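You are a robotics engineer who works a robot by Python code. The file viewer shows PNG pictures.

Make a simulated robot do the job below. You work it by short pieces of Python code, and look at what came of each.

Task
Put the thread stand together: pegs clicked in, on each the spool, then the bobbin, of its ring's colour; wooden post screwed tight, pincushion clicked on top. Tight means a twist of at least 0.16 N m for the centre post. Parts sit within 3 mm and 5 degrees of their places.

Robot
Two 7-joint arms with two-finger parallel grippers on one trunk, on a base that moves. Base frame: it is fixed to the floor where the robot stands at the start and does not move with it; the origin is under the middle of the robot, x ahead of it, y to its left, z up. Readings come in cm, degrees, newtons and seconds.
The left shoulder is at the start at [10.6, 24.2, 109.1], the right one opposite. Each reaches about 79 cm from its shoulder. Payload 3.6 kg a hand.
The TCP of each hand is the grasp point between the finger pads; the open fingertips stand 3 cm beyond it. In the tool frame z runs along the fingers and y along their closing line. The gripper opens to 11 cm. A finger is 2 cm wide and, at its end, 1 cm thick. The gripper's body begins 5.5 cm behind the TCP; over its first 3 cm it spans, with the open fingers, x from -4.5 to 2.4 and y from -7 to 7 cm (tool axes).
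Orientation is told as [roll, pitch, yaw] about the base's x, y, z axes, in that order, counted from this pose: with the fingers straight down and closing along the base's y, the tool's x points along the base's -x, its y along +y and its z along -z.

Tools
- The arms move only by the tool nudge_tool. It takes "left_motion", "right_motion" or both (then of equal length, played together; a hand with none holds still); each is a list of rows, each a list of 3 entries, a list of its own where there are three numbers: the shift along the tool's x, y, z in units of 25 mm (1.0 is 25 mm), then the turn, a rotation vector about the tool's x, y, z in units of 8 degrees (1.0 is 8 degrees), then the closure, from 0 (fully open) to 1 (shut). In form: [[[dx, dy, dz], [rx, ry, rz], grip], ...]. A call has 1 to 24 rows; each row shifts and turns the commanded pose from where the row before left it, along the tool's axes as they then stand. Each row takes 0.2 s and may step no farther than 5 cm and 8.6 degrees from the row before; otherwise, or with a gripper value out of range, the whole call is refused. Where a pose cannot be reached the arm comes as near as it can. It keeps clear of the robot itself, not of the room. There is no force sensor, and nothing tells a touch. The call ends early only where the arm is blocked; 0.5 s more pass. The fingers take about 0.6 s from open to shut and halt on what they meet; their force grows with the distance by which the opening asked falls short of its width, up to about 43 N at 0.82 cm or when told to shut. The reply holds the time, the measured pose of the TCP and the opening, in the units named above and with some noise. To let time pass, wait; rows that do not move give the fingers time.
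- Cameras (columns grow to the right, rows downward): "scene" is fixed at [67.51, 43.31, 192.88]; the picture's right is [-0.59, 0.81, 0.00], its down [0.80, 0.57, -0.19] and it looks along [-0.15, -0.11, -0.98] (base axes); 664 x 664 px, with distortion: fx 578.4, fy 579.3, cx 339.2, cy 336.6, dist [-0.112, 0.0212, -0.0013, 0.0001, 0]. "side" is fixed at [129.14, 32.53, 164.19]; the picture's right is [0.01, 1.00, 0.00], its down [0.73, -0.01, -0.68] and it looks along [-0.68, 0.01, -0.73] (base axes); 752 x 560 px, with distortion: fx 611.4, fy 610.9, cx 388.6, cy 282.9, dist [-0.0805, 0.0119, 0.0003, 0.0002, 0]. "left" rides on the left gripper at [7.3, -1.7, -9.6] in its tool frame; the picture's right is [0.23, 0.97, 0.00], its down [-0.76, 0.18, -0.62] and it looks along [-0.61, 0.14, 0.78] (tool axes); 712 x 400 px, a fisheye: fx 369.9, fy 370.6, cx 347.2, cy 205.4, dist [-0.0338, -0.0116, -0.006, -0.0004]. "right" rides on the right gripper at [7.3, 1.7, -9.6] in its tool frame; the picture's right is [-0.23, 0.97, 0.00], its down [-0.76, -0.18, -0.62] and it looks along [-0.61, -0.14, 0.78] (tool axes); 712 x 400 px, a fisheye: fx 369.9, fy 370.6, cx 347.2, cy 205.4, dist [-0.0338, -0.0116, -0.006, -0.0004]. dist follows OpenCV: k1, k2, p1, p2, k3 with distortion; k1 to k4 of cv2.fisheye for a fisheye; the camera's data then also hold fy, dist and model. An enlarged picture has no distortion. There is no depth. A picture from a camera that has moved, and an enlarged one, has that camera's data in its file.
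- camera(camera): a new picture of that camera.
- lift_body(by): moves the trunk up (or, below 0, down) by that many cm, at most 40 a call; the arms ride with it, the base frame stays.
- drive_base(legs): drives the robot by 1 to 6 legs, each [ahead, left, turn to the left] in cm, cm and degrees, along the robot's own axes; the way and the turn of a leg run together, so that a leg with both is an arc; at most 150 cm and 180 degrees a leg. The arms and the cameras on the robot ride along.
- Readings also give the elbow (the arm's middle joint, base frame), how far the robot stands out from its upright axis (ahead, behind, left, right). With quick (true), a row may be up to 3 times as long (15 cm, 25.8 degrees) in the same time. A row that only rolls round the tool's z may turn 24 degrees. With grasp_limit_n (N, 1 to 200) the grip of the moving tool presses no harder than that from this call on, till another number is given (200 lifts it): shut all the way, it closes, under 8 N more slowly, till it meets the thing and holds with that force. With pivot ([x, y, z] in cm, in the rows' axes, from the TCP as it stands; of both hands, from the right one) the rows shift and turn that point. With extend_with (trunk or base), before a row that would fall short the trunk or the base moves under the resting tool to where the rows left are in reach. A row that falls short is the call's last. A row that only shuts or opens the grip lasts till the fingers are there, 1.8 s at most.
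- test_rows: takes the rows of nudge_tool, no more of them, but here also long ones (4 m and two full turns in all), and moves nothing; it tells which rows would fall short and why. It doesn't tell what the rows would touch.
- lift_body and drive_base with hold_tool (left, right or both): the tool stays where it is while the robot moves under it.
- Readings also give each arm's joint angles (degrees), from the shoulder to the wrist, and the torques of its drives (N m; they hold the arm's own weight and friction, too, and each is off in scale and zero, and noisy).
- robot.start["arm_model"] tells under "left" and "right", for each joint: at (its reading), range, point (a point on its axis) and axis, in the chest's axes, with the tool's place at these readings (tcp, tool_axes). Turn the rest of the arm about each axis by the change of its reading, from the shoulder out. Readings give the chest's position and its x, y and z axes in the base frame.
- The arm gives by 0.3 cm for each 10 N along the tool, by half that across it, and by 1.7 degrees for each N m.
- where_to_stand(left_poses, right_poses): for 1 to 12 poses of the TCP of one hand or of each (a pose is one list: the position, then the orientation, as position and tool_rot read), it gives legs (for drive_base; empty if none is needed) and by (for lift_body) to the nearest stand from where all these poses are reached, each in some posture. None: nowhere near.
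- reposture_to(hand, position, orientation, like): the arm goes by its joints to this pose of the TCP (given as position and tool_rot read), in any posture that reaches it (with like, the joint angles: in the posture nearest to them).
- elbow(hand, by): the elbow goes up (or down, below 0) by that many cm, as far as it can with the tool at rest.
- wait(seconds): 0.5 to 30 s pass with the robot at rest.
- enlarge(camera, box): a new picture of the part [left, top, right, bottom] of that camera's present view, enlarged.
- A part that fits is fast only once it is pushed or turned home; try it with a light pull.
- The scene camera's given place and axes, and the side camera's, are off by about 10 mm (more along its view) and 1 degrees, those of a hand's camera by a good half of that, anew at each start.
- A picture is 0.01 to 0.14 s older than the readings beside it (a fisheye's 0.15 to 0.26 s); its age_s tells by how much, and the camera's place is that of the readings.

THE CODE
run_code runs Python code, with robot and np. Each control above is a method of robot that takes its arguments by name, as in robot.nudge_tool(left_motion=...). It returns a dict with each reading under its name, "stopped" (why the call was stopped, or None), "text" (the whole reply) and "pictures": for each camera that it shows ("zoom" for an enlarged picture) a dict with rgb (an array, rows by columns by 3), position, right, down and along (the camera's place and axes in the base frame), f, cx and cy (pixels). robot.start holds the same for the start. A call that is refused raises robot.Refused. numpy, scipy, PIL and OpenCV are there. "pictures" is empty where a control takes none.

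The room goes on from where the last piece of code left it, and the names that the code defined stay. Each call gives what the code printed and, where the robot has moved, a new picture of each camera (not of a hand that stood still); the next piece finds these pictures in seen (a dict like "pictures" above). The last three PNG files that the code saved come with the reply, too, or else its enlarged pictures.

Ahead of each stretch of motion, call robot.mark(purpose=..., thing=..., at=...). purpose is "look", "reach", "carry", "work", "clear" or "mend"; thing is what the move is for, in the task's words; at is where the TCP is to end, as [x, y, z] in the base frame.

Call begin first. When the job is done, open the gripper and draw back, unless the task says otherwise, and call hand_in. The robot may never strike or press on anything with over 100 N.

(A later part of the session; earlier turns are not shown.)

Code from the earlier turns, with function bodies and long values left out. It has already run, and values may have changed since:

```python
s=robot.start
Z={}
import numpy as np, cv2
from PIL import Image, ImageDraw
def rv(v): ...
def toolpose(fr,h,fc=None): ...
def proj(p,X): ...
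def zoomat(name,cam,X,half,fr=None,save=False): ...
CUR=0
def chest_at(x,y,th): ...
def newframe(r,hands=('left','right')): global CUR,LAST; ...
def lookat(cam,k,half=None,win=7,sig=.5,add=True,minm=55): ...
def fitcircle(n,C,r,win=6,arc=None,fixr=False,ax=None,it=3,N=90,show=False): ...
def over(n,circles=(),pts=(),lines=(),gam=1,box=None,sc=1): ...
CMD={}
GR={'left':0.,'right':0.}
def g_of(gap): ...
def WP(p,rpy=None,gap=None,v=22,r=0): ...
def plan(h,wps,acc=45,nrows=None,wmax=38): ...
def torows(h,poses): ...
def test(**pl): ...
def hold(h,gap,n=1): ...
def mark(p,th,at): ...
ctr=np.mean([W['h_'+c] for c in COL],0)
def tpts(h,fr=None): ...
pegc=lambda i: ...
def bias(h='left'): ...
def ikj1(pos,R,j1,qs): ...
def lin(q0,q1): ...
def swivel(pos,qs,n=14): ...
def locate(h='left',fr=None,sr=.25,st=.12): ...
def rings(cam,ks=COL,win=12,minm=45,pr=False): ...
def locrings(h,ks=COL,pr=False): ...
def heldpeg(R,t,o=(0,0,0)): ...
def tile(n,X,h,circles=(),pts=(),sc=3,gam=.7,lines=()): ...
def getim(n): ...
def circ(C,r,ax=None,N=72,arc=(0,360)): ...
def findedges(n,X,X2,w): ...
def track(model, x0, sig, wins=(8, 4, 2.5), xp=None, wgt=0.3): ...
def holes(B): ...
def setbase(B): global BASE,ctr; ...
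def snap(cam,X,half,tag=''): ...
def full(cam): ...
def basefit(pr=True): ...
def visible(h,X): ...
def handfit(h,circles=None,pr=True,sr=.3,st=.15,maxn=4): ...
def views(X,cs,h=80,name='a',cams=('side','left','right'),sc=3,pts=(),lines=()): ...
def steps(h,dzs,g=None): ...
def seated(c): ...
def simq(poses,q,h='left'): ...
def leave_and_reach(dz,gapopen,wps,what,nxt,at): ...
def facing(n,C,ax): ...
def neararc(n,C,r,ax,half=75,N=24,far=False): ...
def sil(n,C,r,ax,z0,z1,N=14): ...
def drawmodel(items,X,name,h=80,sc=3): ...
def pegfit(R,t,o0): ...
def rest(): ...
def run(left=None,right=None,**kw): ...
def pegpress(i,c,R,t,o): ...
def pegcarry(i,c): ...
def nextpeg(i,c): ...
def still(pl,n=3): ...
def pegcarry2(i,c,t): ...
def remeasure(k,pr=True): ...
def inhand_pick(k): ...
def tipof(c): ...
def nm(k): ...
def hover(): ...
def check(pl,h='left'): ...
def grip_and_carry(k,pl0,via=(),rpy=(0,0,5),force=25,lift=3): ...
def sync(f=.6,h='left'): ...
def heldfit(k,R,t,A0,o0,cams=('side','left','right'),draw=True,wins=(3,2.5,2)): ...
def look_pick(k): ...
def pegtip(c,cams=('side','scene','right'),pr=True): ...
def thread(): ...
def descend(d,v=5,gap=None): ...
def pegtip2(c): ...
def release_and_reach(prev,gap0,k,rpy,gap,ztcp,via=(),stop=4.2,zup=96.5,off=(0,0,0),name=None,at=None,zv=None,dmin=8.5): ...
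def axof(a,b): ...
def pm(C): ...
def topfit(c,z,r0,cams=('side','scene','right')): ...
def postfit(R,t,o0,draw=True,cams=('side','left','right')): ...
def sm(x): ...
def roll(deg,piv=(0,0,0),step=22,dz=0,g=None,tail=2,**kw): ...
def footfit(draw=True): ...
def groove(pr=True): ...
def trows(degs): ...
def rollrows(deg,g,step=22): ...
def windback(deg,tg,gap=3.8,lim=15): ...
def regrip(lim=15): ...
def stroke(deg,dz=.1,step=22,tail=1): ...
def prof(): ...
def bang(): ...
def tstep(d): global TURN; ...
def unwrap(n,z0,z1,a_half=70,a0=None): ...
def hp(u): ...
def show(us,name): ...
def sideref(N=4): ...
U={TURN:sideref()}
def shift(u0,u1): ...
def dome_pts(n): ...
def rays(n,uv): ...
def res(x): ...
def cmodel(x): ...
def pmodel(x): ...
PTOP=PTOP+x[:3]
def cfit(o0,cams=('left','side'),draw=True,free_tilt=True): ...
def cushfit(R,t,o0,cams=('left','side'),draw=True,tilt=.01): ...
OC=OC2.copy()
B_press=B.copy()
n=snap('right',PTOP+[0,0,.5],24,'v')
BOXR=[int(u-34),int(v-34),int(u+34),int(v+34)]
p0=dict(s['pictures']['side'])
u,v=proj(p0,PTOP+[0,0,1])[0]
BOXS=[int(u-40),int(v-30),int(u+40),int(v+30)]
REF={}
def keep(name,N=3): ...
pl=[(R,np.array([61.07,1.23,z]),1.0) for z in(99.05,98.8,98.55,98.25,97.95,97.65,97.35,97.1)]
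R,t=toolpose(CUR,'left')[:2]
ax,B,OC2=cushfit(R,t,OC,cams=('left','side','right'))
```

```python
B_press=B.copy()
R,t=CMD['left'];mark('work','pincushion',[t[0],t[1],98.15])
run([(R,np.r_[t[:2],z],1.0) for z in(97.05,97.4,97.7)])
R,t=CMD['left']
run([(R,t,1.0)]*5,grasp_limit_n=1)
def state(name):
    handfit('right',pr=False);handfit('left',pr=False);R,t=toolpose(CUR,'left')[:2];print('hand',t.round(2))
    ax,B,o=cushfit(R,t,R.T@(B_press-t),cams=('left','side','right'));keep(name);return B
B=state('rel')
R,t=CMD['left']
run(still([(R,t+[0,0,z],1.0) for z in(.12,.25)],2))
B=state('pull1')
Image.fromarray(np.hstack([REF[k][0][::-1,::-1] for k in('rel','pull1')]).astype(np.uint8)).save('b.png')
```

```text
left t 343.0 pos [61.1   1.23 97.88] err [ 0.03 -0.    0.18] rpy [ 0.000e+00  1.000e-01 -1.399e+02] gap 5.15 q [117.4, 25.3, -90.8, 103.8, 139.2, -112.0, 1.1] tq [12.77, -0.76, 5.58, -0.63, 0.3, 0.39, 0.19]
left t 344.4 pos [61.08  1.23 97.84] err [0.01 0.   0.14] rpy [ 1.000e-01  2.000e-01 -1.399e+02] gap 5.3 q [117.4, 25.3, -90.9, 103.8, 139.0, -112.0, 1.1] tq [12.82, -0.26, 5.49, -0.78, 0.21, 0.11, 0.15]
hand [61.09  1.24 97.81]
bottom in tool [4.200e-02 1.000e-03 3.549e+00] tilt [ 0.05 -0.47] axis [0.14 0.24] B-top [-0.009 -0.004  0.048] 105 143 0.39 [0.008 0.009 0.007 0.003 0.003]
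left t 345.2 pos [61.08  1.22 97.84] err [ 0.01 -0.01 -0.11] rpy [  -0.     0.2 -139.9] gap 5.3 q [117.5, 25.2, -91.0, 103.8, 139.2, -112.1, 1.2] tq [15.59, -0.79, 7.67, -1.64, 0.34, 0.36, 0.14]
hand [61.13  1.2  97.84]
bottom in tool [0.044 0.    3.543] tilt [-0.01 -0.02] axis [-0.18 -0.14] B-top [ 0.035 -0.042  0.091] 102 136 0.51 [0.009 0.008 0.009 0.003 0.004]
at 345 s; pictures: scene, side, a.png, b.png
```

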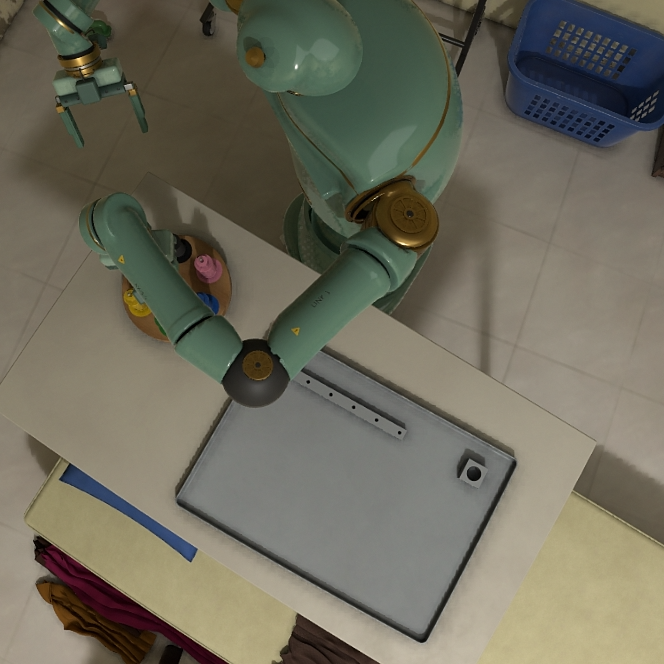

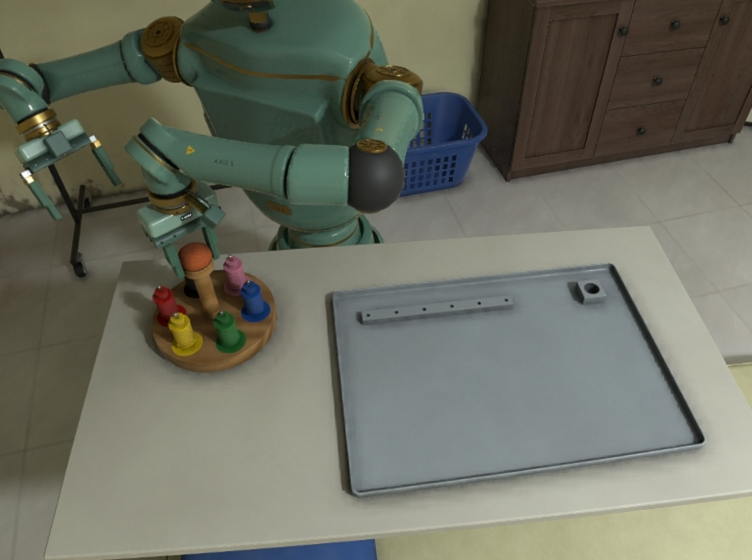

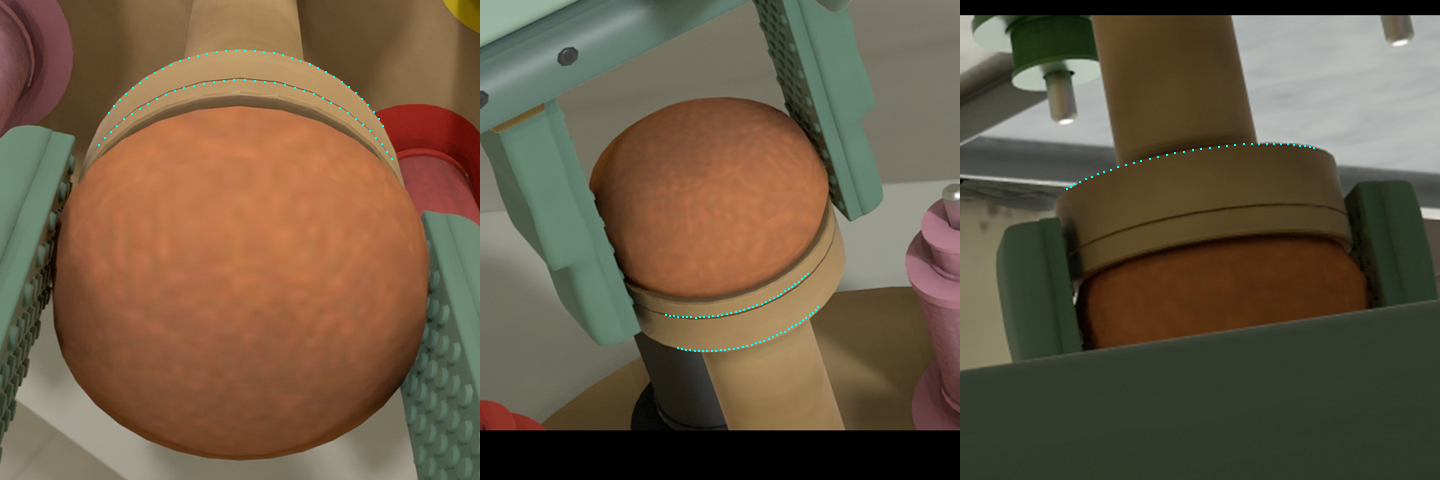

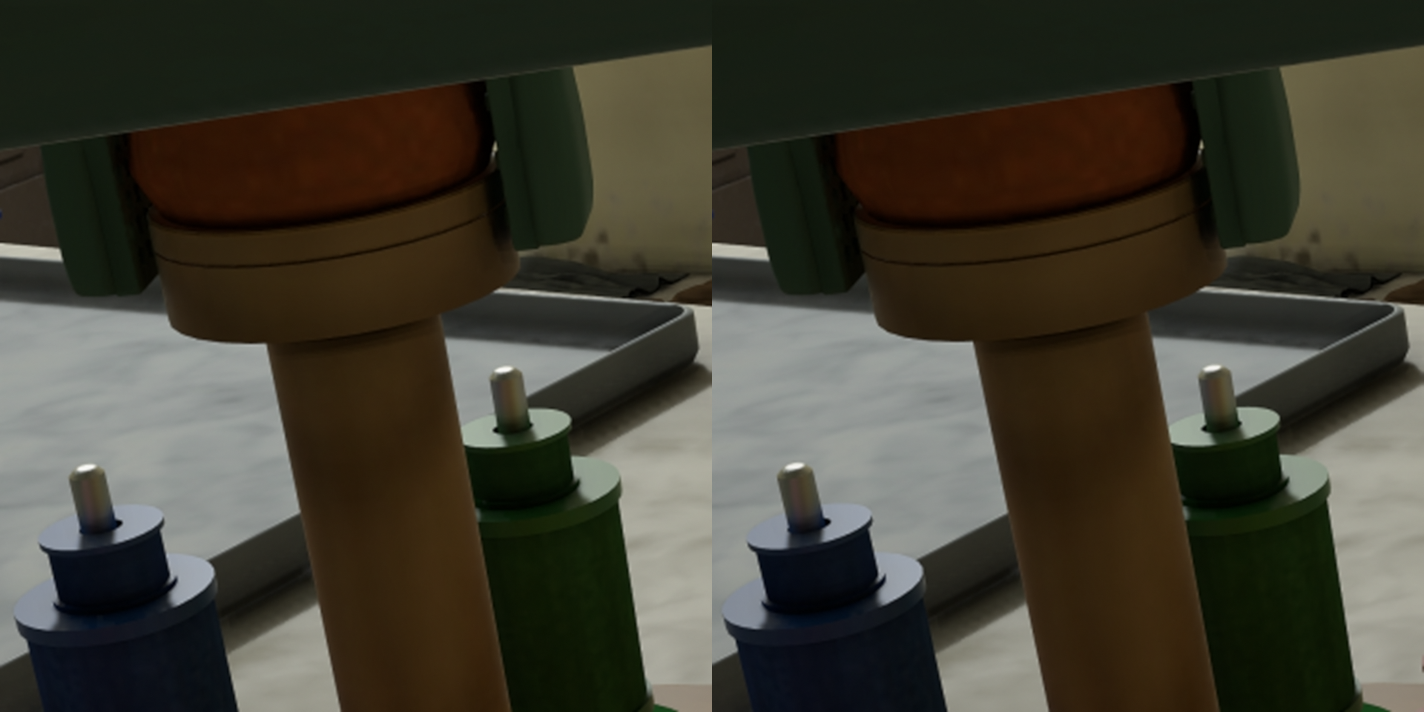

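```python
R,p=CMD['left'];sv=GR['left'];GR['left']=g_of(7.2)
END=[67,19,108]
pl=plan('left',[WP([p[0],p[1],p[2]+1],v=8),WP([p[0],p[1],106],r=2.5),WP(END,None,11)]);GR['left']=sv
check(pl);print(np.array([q[1] for q in pl]).round(1),[round(q[2],2) for q in pl])
tx=robot.test_rows(left_motion=torows('left',pl))['text'];assert 'every row is in reach' in tx,tx
mark('clear','pincushion',END)
r=run([(R,p,g_of(7.2))],grasp_limit_n=200);assert r['left_finger_gap']>6.8
run(pl)
basefit();handfit('right');keep('end')
Image.fromarray(np.hstack([REF[k][0][::-1,::-1] for k in('p36','end')]).astype(np.uint8)).save('b.png')
zoomat('zz','side',ctr+[0,0,6],68,save=True);zoomat('zc','scene',ctr+[0,0,5],68,save=True);
```

```text
rows 8 margins [ 36.  48.  55.  35.   2.  32. 164.] end [ 134.   54.  -92.  109.  162. -132.   -8.] elbow [ 61.  46. 119.] arm axis to post top 23.1
[[ 61.1   1.2  99.3]
 [ 61.1   1.2 102.2]
 [ 61.5   2.5 106. ]
 [ 62.9   6.6 106.6]
 [ 64.2  10.8 107.1]
 [ 65.6  14.9 107.5]
 [ 66.6  17.8 107.9]
 [ 67.   19.  108. ]] [0.35, 0.35, 0.32, 0.24, 0.16, 0.08, 0.02, 0.0]
left t 346.0 pos [61.12  1.24 97.98] err [0.05 0.01 0.03] rpy [  -0.     0.2 -139.9] gap 7.18 q [117.7, 25.2, -91.0, 103.5, 139.5, -112.2, 1.1] tq [15.16, 0.12, 6.32, -1.02, 0.17, 0.16, 0.08]
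left t 348.0 pos [ 66.93  19.11 108.04] err [-0.07  0.11  0.04] rpy [ 2.000e-01 -1.000e-01 -1.401e+02] gap 10.99 q [134.3, 54.7, -92.6, 110.0, 162.1, -131.2, -8.3] tq [11.65, -4.57, 5.53, -2.25, 0.26, 0.06, 0.15]
base moved [-0.001 -0.   ] -0.01 {'n': 443, 'of': 481, 'rms': 0.26, 'sd': array([0.006, 0.006, 0.001])}
right fit [ 45.938 -22.046  99.444] [-2.000e-02 -3.222e+01  5.003e+01] corr [ 0.1  -0.07  0.01] [-0.09 -0.03 -0.05] 313 393 0.5 [0.035 0.035 0.04 ]
at 348 s; pictures: scene, left, side, b.png, zz.png, zc.png
```

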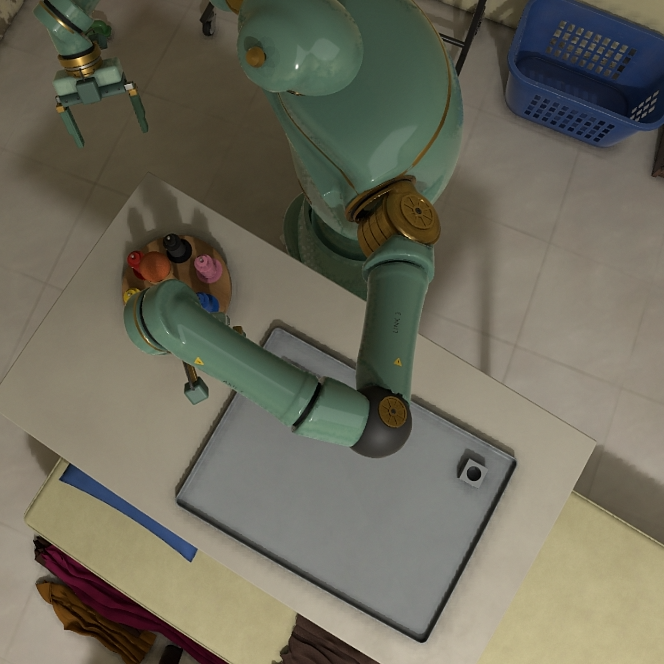

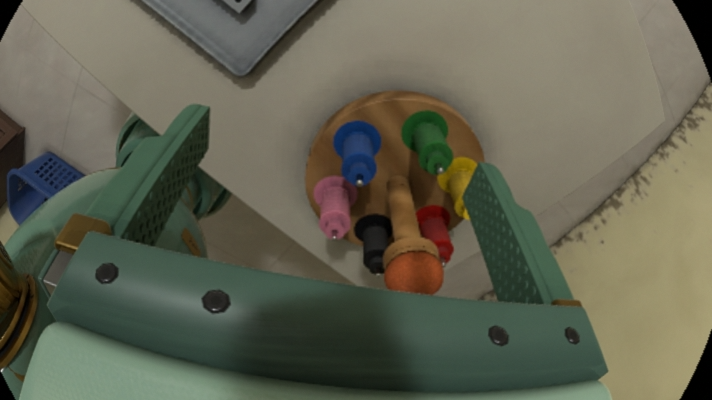

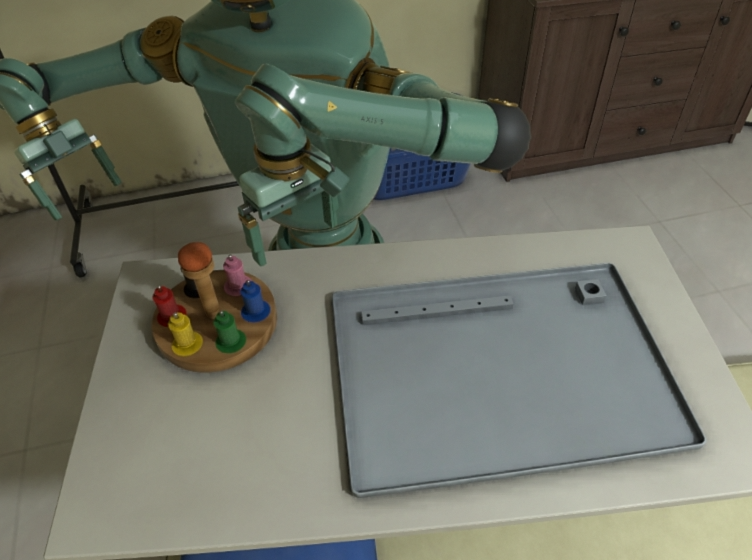

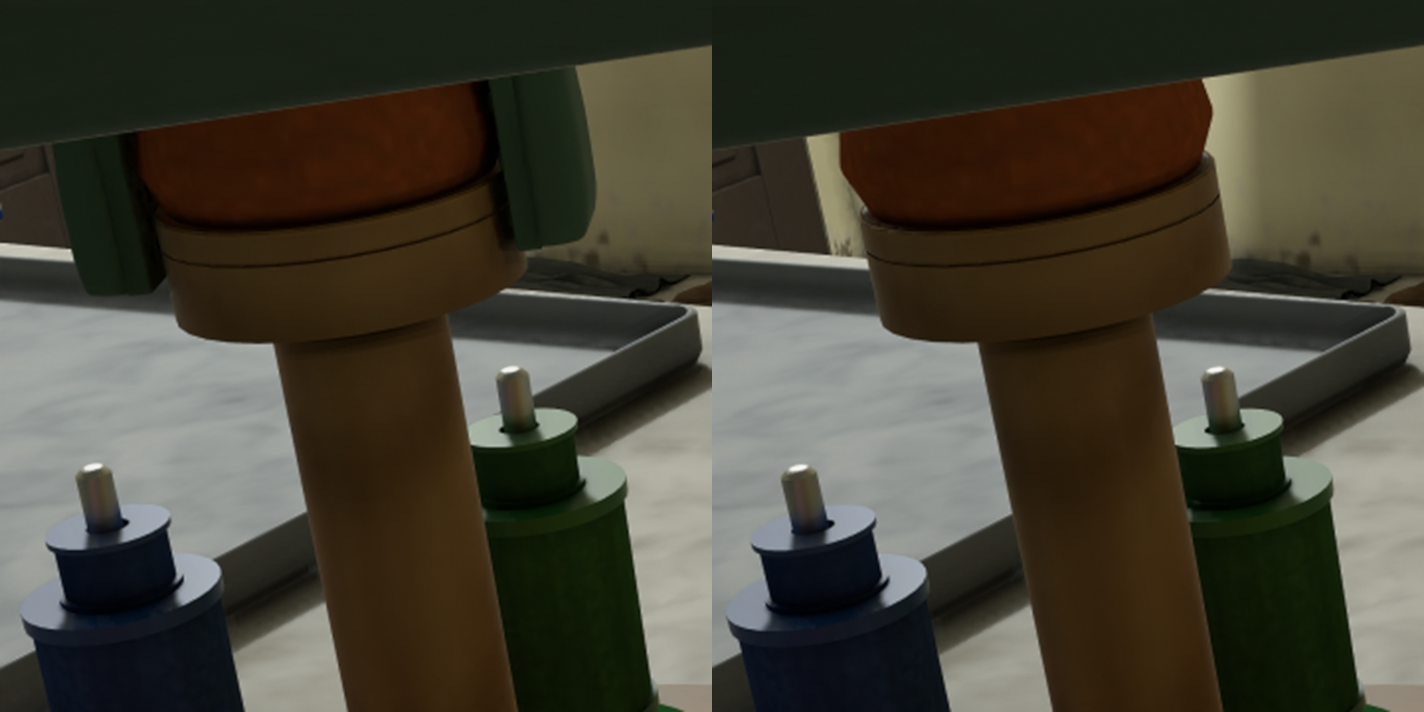

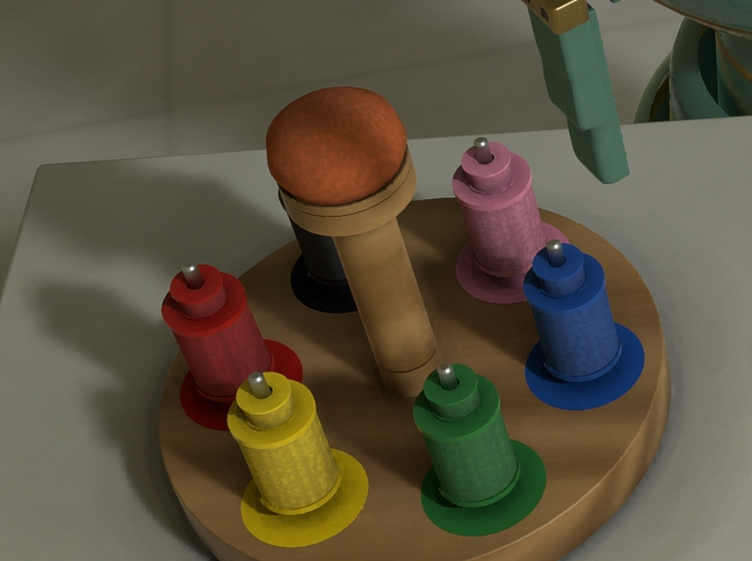

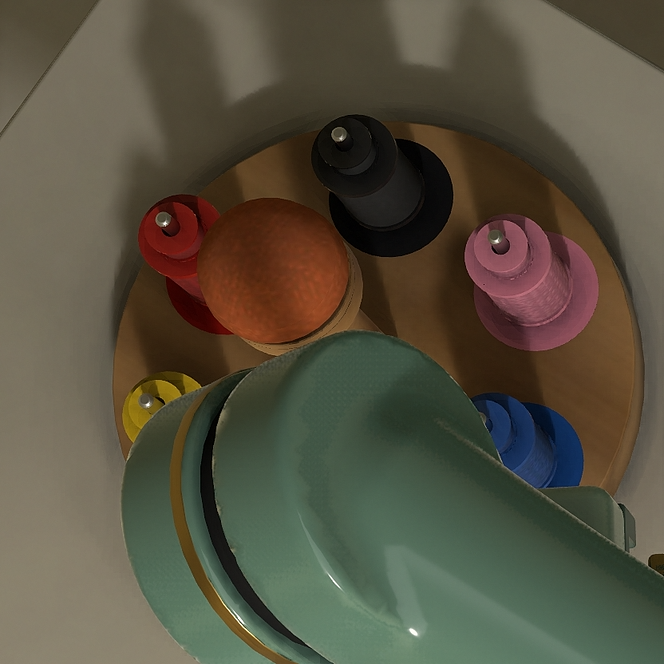

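```python
groove()
Ue=sideref();print('post turned since tightening',shift(U[max(U)],Ue))
ns=[snap('side',PTOP+[0,0,1],32,'e'),snap('right',PTOP+[0,0,1],45,'e'),snap('left',PTOP+[0,0,1],50,'e')]
handfit('left')
def model(x):
    ax=rv([x[3],x[4],0]);B=PTOP+x[:3];it=[]
    for n in ns:it+=[neararc(n,B,2.598,ax,60,36),neararc(n,B+ax[:,2]*1.12,2.598,ax,60,36)]+sil(n,B,2.598,ax,.2,1.3,8)
    return it
x,info=track(model,np.zeros(5),[.2,.2,.15,.02,.02],wins=(10,5,2.5));print('cushion off seat',x[:3].round(3),'tilt',np.degrees(x[3:]).round(2),info)
n=snap('left',ctr+[0,0,5],110,'all');Image.fromarray(Z[n]['rgb'][::-1,::-1]).save('a.png')
n=snap('right',ctr+[0,0,4],105,'all');Image.fromarray(Z[n]['rgb'][::-1,::-1]).save('b.png')
Image.fromarray(np.hstack([s['pictures']['side']['rgb'],robot.camera(camera='side')['pictures']['side']['rgb']])).save('c.png')
```

```text
groove [1.64  1.645] mean 1.642
post turned since tightening (np.float64(0.0), np.float64(0.94), np.float64(0.94))
left fit [ 66.919  18.929 107.987] [   0.38   -0.36 -139.87] corr [-0.32  0.05  0.18] [-0.01 -0.18 -0.05] 383 439 0.51 [0.069 0.06  0.058]
cushion off seat [0.108 0.051 0.065] tilt [ 0.77 -0.58] {'n': 151, 'of': 229, 'rms': 0.48, 'sd': array([0.012, 0.015, 0.007, 0.004, 0.004])}
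at 348 s; pictures: a.png, b.png, c.png
```

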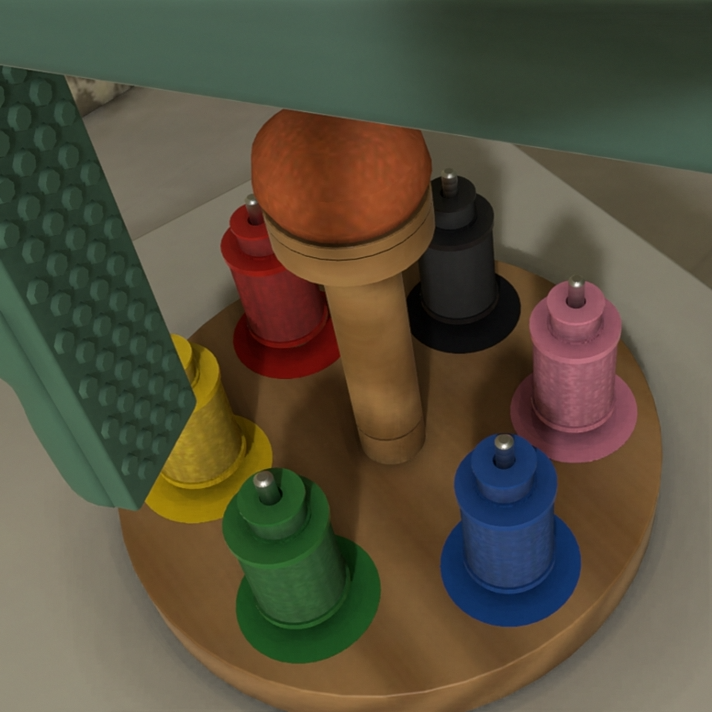

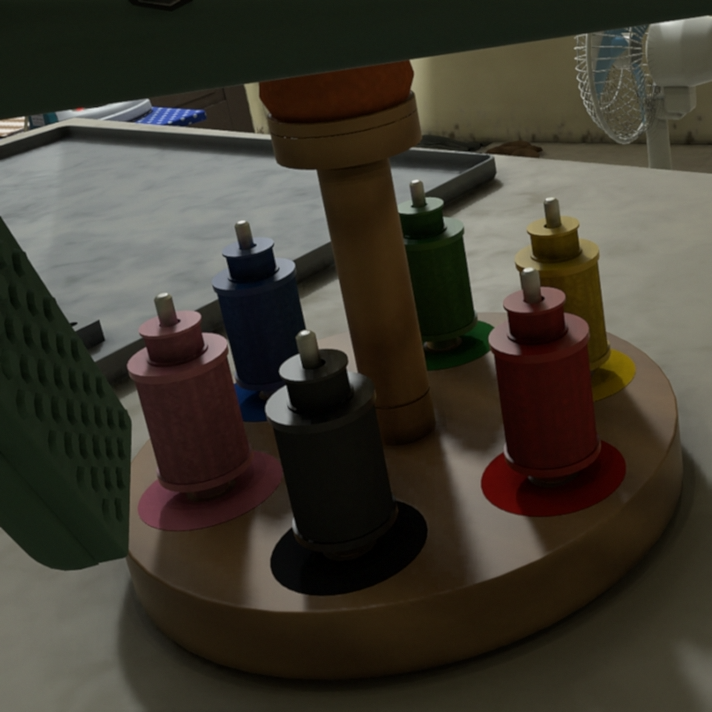

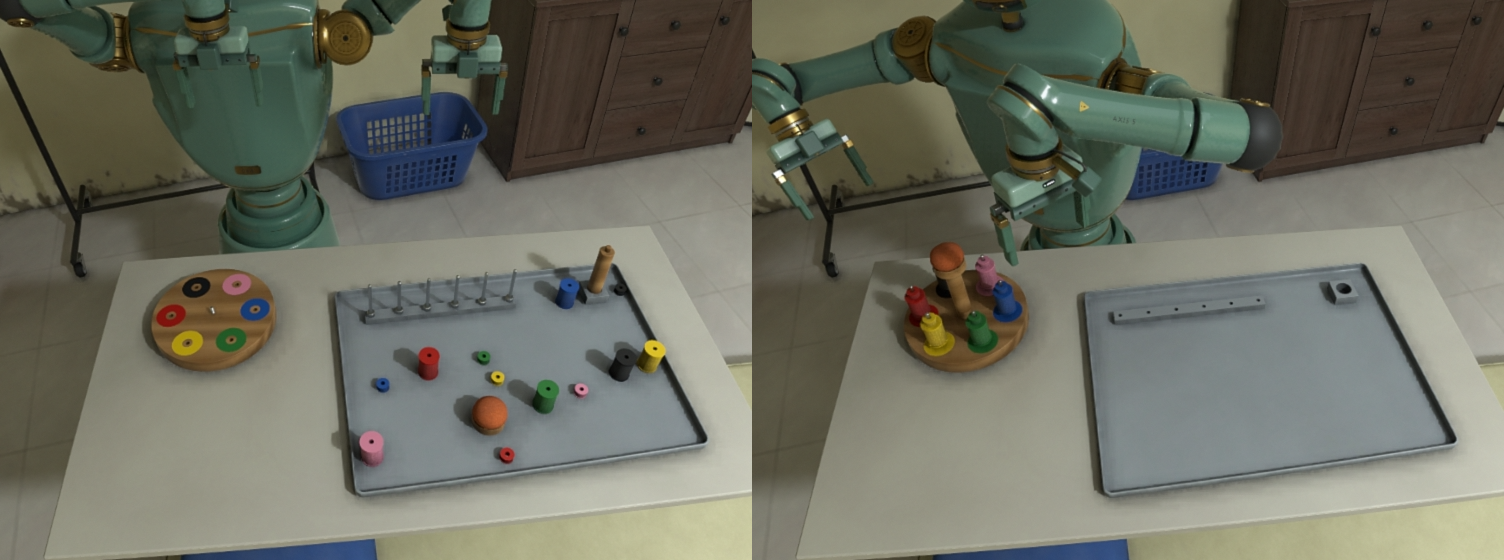

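Request:
hand_in()

```text
Handed in.
```

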